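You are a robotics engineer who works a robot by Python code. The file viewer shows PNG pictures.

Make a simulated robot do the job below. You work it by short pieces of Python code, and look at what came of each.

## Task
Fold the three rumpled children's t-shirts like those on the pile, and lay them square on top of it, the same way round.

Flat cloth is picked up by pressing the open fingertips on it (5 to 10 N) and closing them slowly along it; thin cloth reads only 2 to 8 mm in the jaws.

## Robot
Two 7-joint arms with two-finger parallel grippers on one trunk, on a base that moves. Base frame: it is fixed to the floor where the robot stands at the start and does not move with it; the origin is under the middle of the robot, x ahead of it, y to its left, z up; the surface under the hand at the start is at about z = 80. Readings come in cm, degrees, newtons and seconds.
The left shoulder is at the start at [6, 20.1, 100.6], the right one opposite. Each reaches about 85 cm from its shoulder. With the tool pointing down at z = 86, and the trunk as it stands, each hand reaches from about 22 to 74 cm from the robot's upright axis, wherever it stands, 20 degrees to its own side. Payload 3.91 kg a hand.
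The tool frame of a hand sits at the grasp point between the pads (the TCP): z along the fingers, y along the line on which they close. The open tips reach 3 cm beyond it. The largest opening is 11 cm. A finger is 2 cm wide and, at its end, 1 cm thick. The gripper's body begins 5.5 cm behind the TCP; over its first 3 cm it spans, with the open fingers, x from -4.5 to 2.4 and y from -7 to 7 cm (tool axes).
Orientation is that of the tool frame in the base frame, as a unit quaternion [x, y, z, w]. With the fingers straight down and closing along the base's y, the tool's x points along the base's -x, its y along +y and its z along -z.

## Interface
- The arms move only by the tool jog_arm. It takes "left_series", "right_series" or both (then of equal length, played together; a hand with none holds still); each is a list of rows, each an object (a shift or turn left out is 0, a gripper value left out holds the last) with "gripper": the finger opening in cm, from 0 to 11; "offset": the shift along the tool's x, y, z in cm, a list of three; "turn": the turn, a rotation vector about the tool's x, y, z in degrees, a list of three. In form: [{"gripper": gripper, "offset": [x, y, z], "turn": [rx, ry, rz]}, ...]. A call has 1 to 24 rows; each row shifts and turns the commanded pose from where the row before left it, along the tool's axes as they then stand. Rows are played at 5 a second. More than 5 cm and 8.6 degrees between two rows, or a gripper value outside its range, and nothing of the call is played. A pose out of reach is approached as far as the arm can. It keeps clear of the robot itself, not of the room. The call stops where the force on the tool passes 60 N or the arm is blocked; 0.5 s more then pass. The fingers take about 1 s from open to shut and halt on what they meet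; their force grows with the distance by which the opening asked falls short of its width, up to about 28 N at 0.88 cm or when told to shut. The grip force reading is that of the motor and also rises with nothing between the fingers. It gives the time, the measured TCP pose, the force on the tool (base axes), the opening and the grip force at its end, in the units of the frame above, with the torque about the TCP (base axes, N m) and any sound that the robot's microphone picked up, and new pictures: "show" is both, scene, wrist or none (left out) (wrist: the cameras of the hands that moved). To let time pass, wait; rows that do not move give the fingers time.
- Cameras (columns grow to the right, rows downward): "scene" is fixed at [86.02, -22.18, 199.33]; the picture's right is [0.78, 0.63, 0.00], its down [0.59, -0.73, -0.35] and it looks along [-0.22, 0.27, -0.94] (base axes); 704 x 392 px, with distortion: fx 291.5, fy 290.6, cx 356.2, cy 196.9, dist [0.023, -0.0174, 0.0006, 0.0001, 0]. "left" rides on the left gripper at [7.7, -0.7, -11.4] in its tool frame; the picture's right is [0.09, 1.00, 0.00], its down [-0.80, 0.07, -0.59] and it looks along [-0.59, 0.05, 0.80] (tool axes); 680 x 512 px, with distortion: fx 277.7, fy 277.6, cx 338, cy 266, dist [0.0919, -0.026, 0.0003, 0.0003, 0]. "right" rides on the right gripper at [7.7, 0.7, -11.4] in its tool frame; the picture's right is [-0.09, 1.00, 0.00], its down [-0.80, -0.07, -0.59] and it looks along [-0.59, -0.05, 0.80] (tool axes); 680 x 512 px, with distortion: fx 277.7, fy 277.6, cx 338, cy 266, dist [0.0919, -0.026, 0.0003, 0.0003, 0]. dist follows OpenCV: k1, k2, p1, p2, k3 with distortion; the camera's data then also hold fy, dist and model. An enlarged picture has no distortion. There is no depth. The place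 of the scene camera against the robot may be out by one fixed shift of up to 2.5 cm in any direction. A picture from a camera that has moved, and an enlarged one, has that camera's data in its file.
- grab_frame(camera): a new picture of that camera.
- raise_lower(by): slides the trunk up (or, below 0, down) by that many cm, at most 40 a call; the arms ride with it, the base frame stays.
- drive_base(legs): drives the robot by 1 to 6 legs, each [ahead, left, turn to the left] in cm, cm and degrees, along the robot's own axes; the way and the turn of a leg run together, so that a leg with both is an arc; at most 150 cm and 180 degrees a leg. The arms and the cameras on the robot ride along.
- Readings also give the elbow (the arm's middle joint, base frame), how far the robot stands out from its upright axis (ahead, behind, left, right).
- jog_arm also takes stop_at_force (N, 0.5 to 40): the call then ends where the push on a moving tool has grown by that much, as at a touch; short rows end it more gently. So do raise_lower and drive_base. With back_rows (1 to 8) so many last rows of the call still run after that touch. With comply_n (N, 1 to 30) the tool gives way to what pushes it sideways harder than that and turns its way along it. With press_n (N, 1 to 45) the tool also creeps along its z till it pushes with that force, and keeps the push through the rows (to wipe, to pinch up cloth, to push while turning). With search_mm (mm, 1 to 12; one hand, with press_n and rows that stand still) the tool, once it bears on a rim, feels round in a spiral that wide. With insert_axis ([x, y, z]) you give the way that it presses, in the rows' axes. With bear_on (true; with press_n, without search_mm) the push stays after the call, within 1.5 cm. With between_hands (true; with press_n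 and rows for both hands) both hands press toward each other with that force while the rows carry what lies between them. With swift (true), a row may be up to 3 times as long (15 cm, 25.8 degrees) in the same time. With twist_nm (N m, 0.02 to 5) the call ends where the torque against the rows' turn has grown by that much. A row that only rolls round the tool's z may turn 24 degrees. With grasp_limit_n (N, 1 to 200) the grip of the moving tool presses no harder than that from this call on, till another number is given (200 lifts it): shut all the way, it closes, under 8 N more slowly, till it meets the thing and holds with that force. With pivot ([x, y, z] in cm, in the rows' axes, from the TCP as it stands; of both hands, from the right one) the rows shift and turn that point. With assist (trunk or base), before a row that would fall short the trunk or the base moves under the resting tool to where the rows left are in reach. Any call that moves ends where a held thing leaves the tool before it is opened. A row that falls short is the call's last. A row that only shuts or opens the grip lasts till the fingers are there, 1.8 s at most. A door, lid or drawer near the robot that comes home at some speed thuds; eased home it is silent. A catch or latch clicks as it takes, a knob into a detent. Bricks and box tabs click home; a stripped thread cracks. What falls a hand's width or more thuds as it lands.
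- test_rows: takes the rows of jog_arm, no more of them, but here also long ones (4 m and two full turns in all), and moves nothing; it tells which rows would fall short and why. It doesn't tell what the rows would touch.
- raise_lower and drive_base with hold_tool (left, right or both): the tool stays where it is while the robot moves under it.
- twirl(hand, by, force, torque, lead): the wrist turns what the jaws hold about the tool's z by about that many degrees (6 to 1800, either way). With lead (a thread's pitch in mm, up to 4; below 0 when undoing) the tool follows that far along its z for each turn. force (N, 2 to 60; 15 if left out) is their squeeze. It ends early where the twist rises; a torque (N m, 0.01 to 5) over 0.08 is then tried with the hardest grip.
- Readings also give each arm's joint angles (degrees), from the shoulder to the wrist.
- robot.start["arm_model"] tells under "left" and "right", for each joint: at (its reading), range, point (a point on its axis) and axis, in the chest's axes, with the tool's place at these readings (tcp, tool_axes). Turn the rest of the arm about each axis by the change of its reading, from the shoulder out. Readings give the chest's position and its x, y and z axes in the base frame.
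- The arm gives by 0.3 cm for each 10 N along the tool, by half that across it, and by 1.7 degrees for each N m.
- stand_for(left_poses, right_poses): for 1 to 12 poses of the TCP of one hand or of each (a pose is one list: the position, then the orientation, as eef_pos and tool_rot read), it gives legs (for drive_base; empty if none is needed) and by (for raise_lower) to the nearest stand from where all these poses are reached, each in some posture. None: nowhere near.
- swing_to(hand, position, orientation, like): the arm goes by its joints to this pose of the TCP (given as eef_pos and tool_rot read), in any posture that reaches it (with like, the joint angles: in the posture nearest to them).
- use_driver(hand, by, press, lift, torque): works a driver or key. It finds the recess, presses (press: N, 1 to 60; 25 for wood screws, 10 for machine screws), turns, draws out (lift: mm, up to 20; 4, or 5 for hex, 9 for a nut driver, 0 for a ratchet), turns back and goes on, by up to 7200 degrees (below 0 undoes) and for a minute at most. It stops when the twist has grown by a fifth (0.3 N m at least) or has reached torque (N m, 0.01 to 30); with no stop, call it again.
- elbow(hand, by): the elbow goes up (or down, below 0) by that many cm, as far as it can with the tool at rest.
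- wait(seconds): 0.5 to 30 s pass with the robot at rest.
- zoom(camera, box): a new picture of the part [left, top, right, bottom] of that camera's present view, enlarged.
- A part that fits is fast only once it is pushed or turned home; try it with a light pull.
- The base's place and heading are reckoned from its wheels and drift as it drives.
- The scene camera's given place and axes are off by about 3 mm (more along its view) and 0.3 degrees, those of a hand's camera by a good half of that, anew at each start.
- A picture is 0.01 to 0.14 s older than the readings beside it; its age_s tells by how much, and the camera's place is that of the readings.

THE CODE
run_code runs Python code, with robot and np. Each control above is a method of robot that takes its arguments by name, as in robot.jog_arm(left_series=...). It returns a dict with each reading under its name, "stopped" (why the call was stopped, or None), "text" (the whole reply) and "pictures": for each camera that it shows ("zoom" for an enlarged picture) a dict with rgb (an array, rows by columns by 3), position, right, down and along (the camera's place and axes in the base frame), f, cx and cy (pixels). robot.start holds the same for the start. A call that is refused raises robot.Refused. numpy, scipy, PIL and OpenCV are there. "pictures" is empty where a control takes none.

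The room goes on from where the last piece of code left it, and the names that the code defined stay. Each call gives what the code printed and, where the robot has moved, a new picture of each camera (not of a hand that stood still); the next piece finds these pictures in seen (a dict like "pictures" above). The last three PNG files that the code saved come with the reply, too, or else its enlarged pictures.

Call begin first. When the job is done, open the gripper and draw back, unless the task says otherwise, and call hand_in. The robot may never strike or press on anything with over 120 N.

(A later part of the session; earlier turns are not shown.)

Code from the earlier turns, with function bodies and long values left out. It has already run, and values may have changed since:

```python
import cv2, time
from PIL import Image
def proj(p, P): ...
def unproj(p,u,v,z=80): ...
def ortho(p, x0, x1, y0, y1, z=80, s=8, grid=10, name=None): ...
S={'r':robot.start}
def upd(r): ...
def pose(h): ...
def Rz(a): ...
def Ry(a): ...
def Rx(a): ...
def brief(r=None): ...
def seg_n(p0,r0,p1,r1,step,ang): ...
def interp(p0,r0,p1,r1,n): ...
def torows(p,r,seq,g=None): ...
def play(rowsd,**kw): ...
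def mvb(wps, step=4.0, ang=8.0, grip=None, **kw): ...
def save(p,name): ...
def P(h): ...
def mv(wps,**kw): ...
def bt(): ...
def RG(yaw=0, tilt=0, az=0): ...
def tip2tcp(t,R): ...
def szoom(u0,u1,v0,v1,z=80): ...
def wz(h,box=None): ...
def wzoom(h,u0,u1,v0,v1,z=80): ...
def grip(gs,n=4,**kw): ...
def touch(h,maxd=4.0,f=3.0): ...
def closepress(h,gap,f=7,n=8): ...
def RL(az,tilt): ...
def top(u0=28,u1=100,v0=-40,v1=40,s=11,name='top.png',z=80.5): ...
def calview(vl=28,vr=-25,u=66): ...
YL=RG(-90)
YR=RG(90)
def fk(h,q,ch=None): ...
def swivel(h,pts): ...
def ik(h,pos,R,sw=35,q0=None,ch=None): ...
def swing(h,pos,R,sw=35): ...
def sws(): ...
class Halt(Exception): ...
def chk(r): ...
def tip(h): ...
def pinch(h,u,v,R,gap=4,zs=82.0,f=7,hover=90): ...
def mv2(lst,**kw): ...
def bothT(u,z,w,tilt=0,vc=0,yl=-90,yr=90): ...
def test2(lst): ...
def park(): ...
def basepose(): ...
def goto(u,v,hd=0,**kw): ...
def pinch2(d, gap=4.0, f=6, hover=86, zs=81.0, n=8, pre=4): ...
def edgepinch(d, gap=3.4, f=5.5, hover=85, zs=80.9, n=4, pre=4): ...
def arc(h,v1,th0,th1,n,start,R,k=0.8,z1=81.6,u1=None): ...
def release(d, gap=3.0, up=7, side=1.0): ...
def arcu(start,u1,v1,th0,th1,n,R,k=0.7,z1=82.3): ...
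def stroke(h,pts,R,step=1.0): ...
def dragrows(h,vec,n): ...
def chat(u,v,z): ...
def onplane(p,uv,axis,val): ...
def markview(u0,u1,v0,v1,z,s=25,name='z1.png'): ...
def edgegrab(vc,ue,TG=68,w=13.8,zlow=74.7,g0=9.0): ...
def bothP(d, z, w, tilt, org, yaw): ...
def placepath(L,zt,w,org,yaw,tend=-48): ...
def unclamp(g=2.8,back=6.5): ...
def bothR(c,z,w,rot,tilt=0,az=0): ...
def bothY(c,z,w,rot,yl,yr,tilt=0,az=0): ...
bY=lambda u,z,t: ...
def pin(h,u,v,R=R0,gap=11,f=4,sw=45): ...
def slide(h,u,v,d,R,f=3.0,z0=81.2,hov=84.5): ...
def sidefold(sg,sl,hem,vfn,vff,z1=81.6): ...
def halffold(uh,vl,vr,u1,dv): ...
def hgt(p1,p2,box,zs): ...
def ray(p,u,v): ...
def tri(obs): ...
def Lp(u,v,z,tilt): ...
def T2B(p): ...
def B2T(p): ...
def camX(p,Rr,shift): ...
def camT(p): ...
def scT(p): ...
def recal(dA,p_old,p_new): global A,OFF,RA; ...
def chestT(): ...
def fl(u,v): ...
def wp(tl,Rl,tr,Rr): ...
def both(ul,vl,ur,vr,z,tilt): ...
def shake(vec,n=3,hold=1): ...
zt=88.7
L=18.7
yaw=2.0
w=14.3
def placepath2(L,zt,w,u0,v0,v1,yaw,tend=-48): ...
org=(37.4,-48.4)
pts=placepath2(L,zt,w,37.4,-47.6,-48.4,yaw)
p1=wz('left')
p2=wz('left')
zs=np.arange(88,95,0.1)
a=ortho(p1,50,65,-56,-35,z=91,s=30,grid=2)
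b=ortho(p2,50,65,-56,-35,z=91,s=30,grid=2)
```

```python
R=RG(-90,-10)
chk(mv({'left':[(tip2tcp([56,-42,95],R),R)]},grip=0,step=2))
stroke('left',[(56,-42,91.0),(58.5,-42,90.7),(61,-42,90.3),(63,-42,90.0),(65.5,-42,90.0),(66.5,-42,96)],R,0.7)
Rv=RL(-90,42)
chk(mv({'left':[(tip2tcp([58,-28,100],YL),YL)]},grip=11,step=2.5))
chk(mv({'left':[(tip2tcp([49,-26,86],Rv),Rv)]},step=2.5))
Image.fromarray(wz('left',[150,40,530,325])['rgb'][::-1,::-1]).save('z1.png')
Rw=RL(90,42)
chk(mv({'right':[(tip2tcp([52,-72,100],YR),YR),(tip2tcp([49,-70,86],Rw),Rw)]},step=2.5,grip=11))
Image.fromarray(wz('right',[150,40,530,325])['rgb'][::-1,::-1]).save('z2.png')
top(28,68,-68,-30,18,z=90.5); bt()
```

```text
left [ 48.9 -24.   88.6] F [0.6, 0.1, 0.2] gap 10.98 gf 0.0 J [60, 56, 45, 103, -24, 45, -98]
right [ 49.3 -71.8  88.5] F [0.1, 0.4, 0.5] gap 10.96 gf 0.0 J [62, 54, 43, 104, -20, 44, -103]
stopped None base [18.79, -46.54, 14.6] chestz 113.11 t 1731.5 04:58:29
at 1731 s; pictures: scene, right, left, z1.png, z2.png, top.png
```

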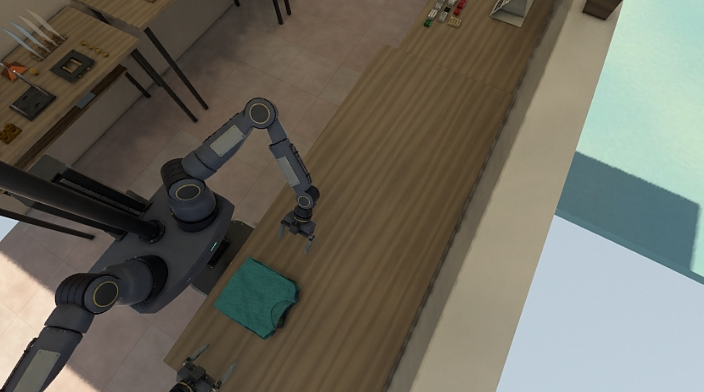

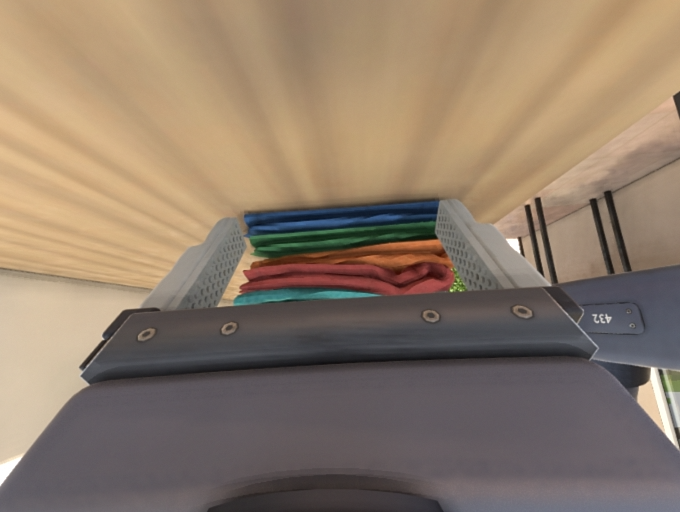

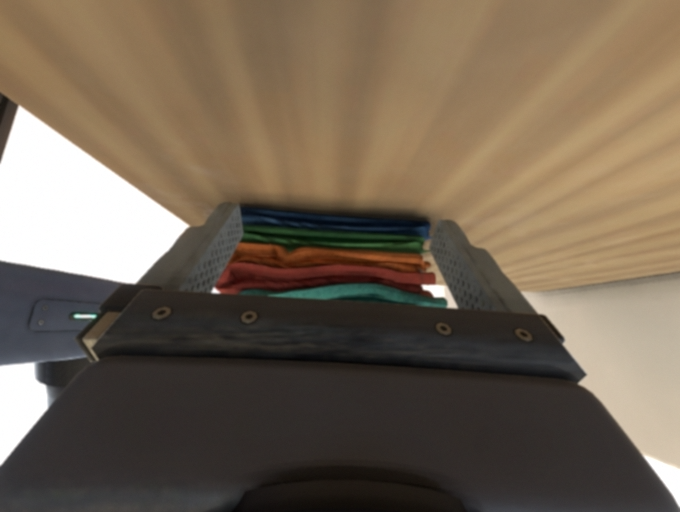

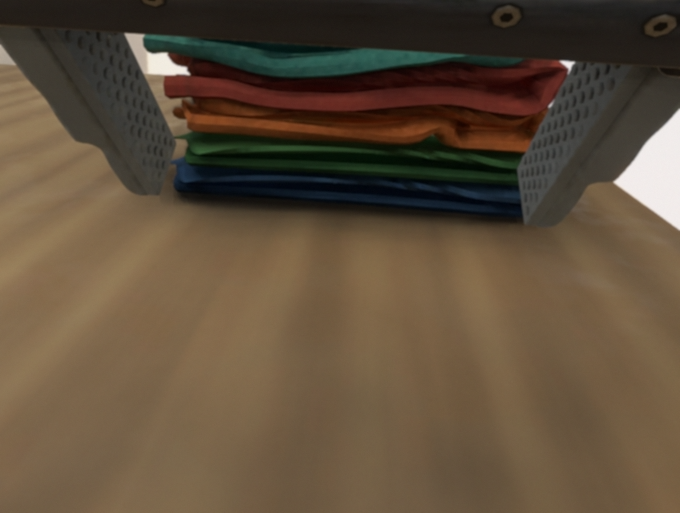

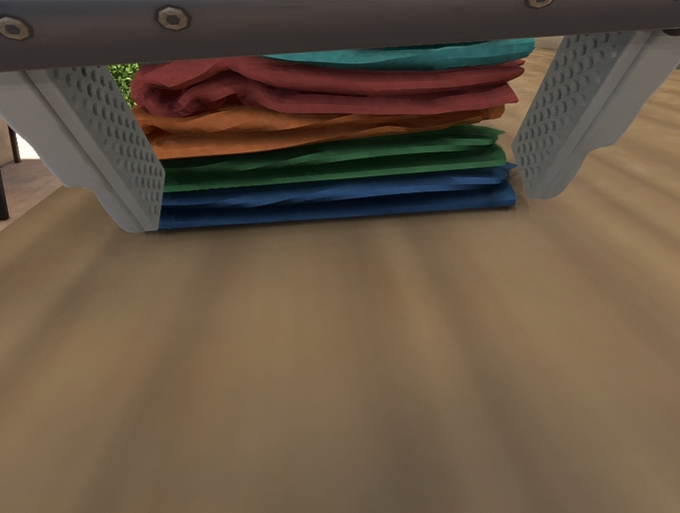

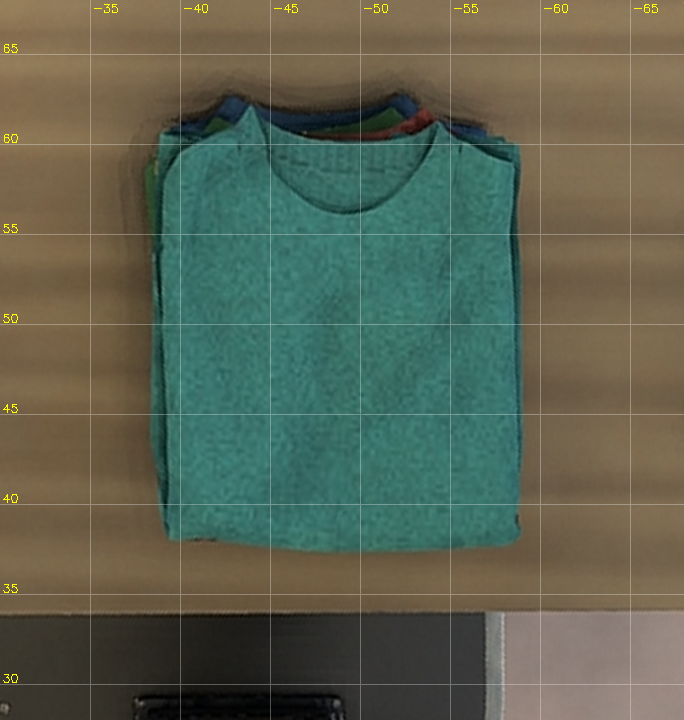

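```python
chk(mv({'left':[(tip2tcp([48,-24,100],RL(-90,20)),RL(-90,20)),(np.array([44,-22,110.]),YL)],'right':[(tip2tcp([48,-72,100],RL(90,20)),RL(90,20)),(np.array([44,-74,110.]),YR)]},step=3))
goto(-22,-40)
Rv=RL(0,42)
swing('right',tip2tcp([17,-48,94],Rv),Rv,45)
pf=wz('right',[200,90,480,300]); Image.fromarray(pf['rgb'][::-1,::-1]).save('z1.png')
# front elevation on the plane u=37.5
vs=np.arange(-33,-63,-1/24); zz=np.arange(95,78,-1/24); V,Z=np.meshgrid(vs,zz)
uv=proj(pf,np.stack([np.full_like(V,37.7),V,Z],-1)).astype(np.float32)
im=cv2.remap(np.ascontiguousarray(pf['rgb']),uv[...,0],uv[...,1],cv2.INTER_CUBIC)
for z in range(80,95,2): cv2.putText(im,str(z),(2,int((95-z)*24)),0,.4,(255,255,0),1); cv2.line(im,(22,int((95-z)*24)),(50,int((95-z)*24)),(255,255,0),1)
Image.fromarray(im).save('z2.png'); bt()
```

```text
base [-22.1  -40.95   0.  ]
left [ 14.2 -15.  109.8] F [1.3, -0.4, -0.1] gap 10.98 gf 0.0 J [43, 8, 49, 115, -29, 65, -73]
right [ 15.  -47.9  96.2] F [-0.4, -0.3, 0.5] gap 10.96 gf 0.0 J [1, 50, 38, 142, -124, 70, 135]
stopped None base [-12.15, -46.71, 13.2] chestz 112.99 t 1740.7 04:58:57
at 1741 s; pictures: scene, right, left, z1.png, z2.png
```

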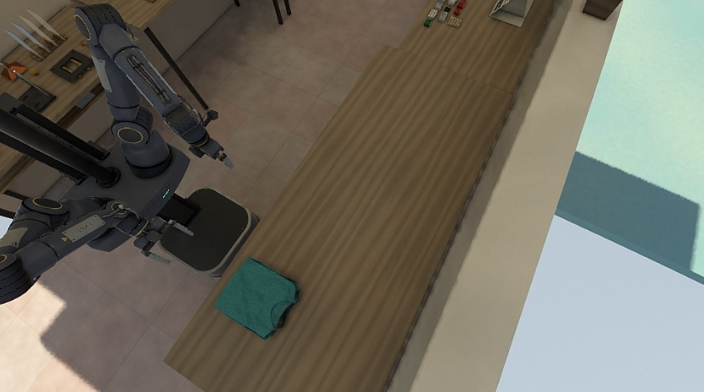

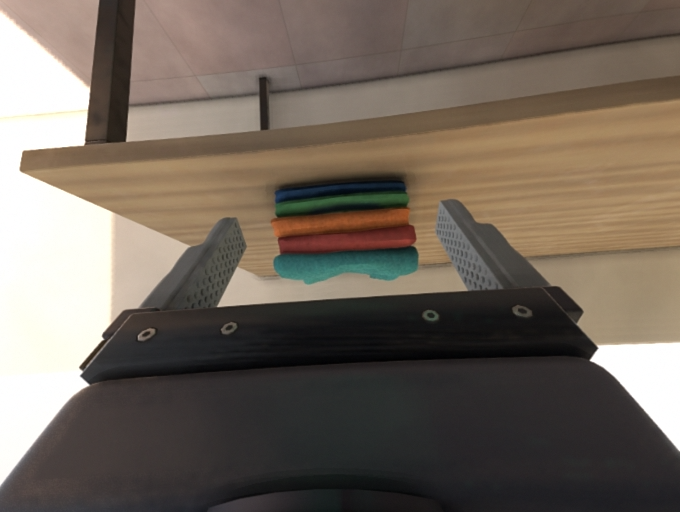

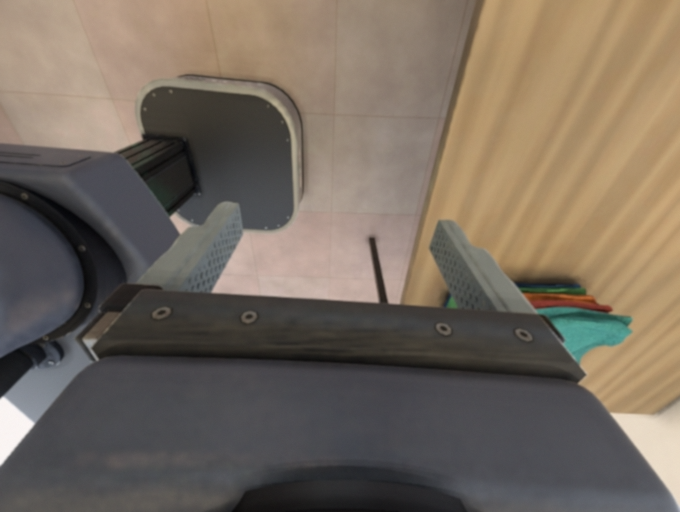

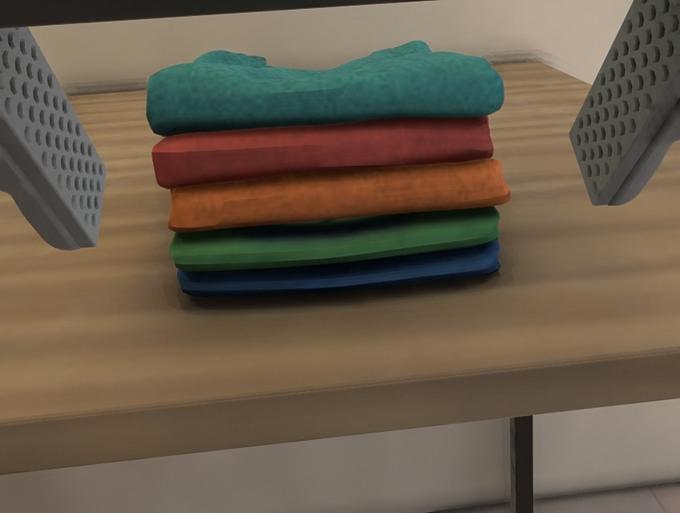

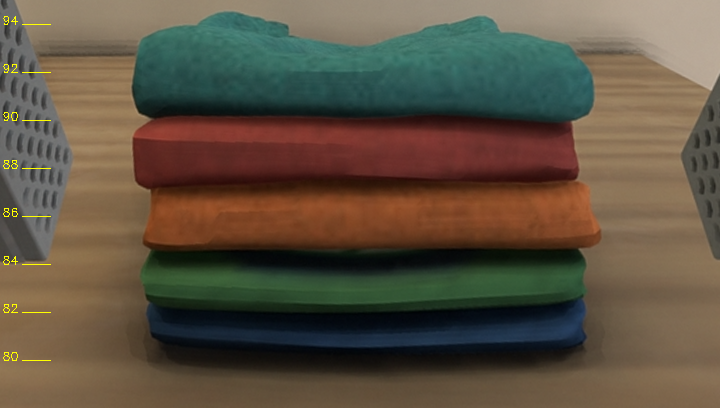

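```python
swing('right',np.array([14,-66,110.]),YR,35)
upd(robot.wait(seconds=4))
top(28,68,-68,-30,18,z=90.5); bt()
```

```text
left [ 14.2 -15.1 109.8] F [-0.4, -0.7, 0.1] gap 10.98 gf 0.1 J [43, 8, 49, 115, -29, 65, -73]
right [ 14. -66. 110.] F [0.1, 0.0, 0.3] gap 10.96 gf 0.1 J [56, 10, 64, 115, -32, 67, -68]
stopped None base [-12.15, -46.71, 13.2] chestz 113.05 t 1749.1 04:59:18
at 1749 s; pictures: scene, right, top.png
```

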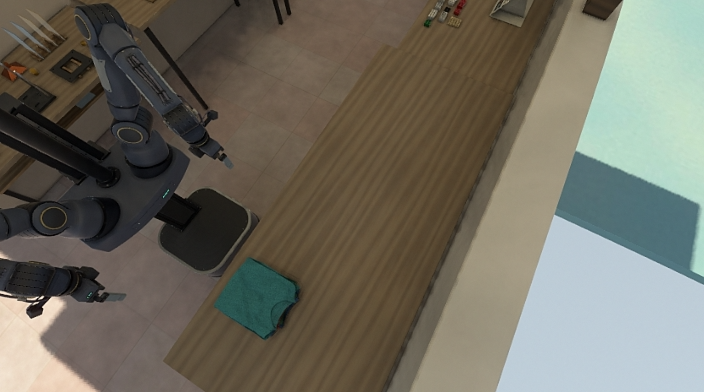

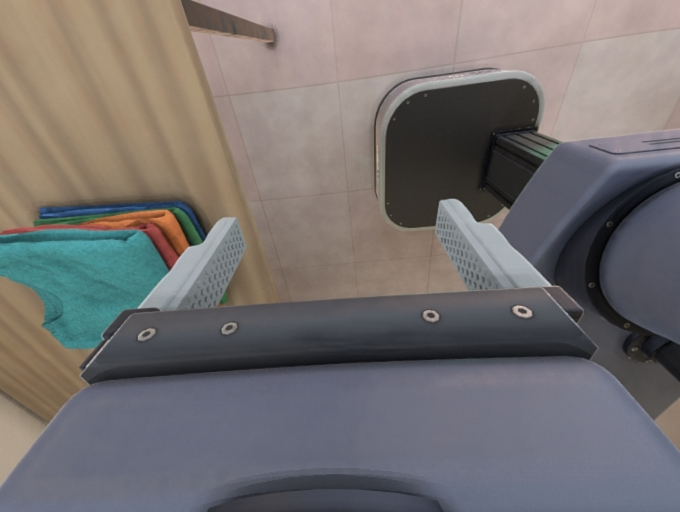

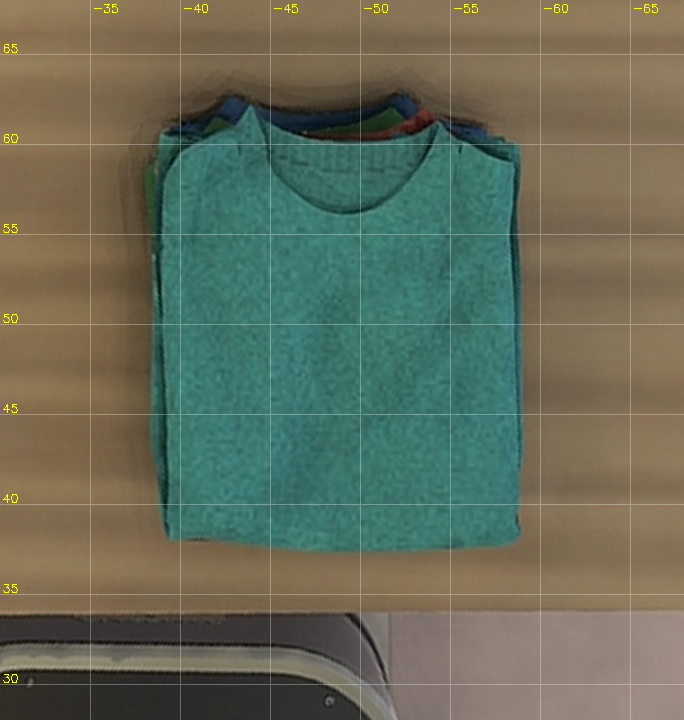

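Request:
hand_in()

```text
Handed in.
```

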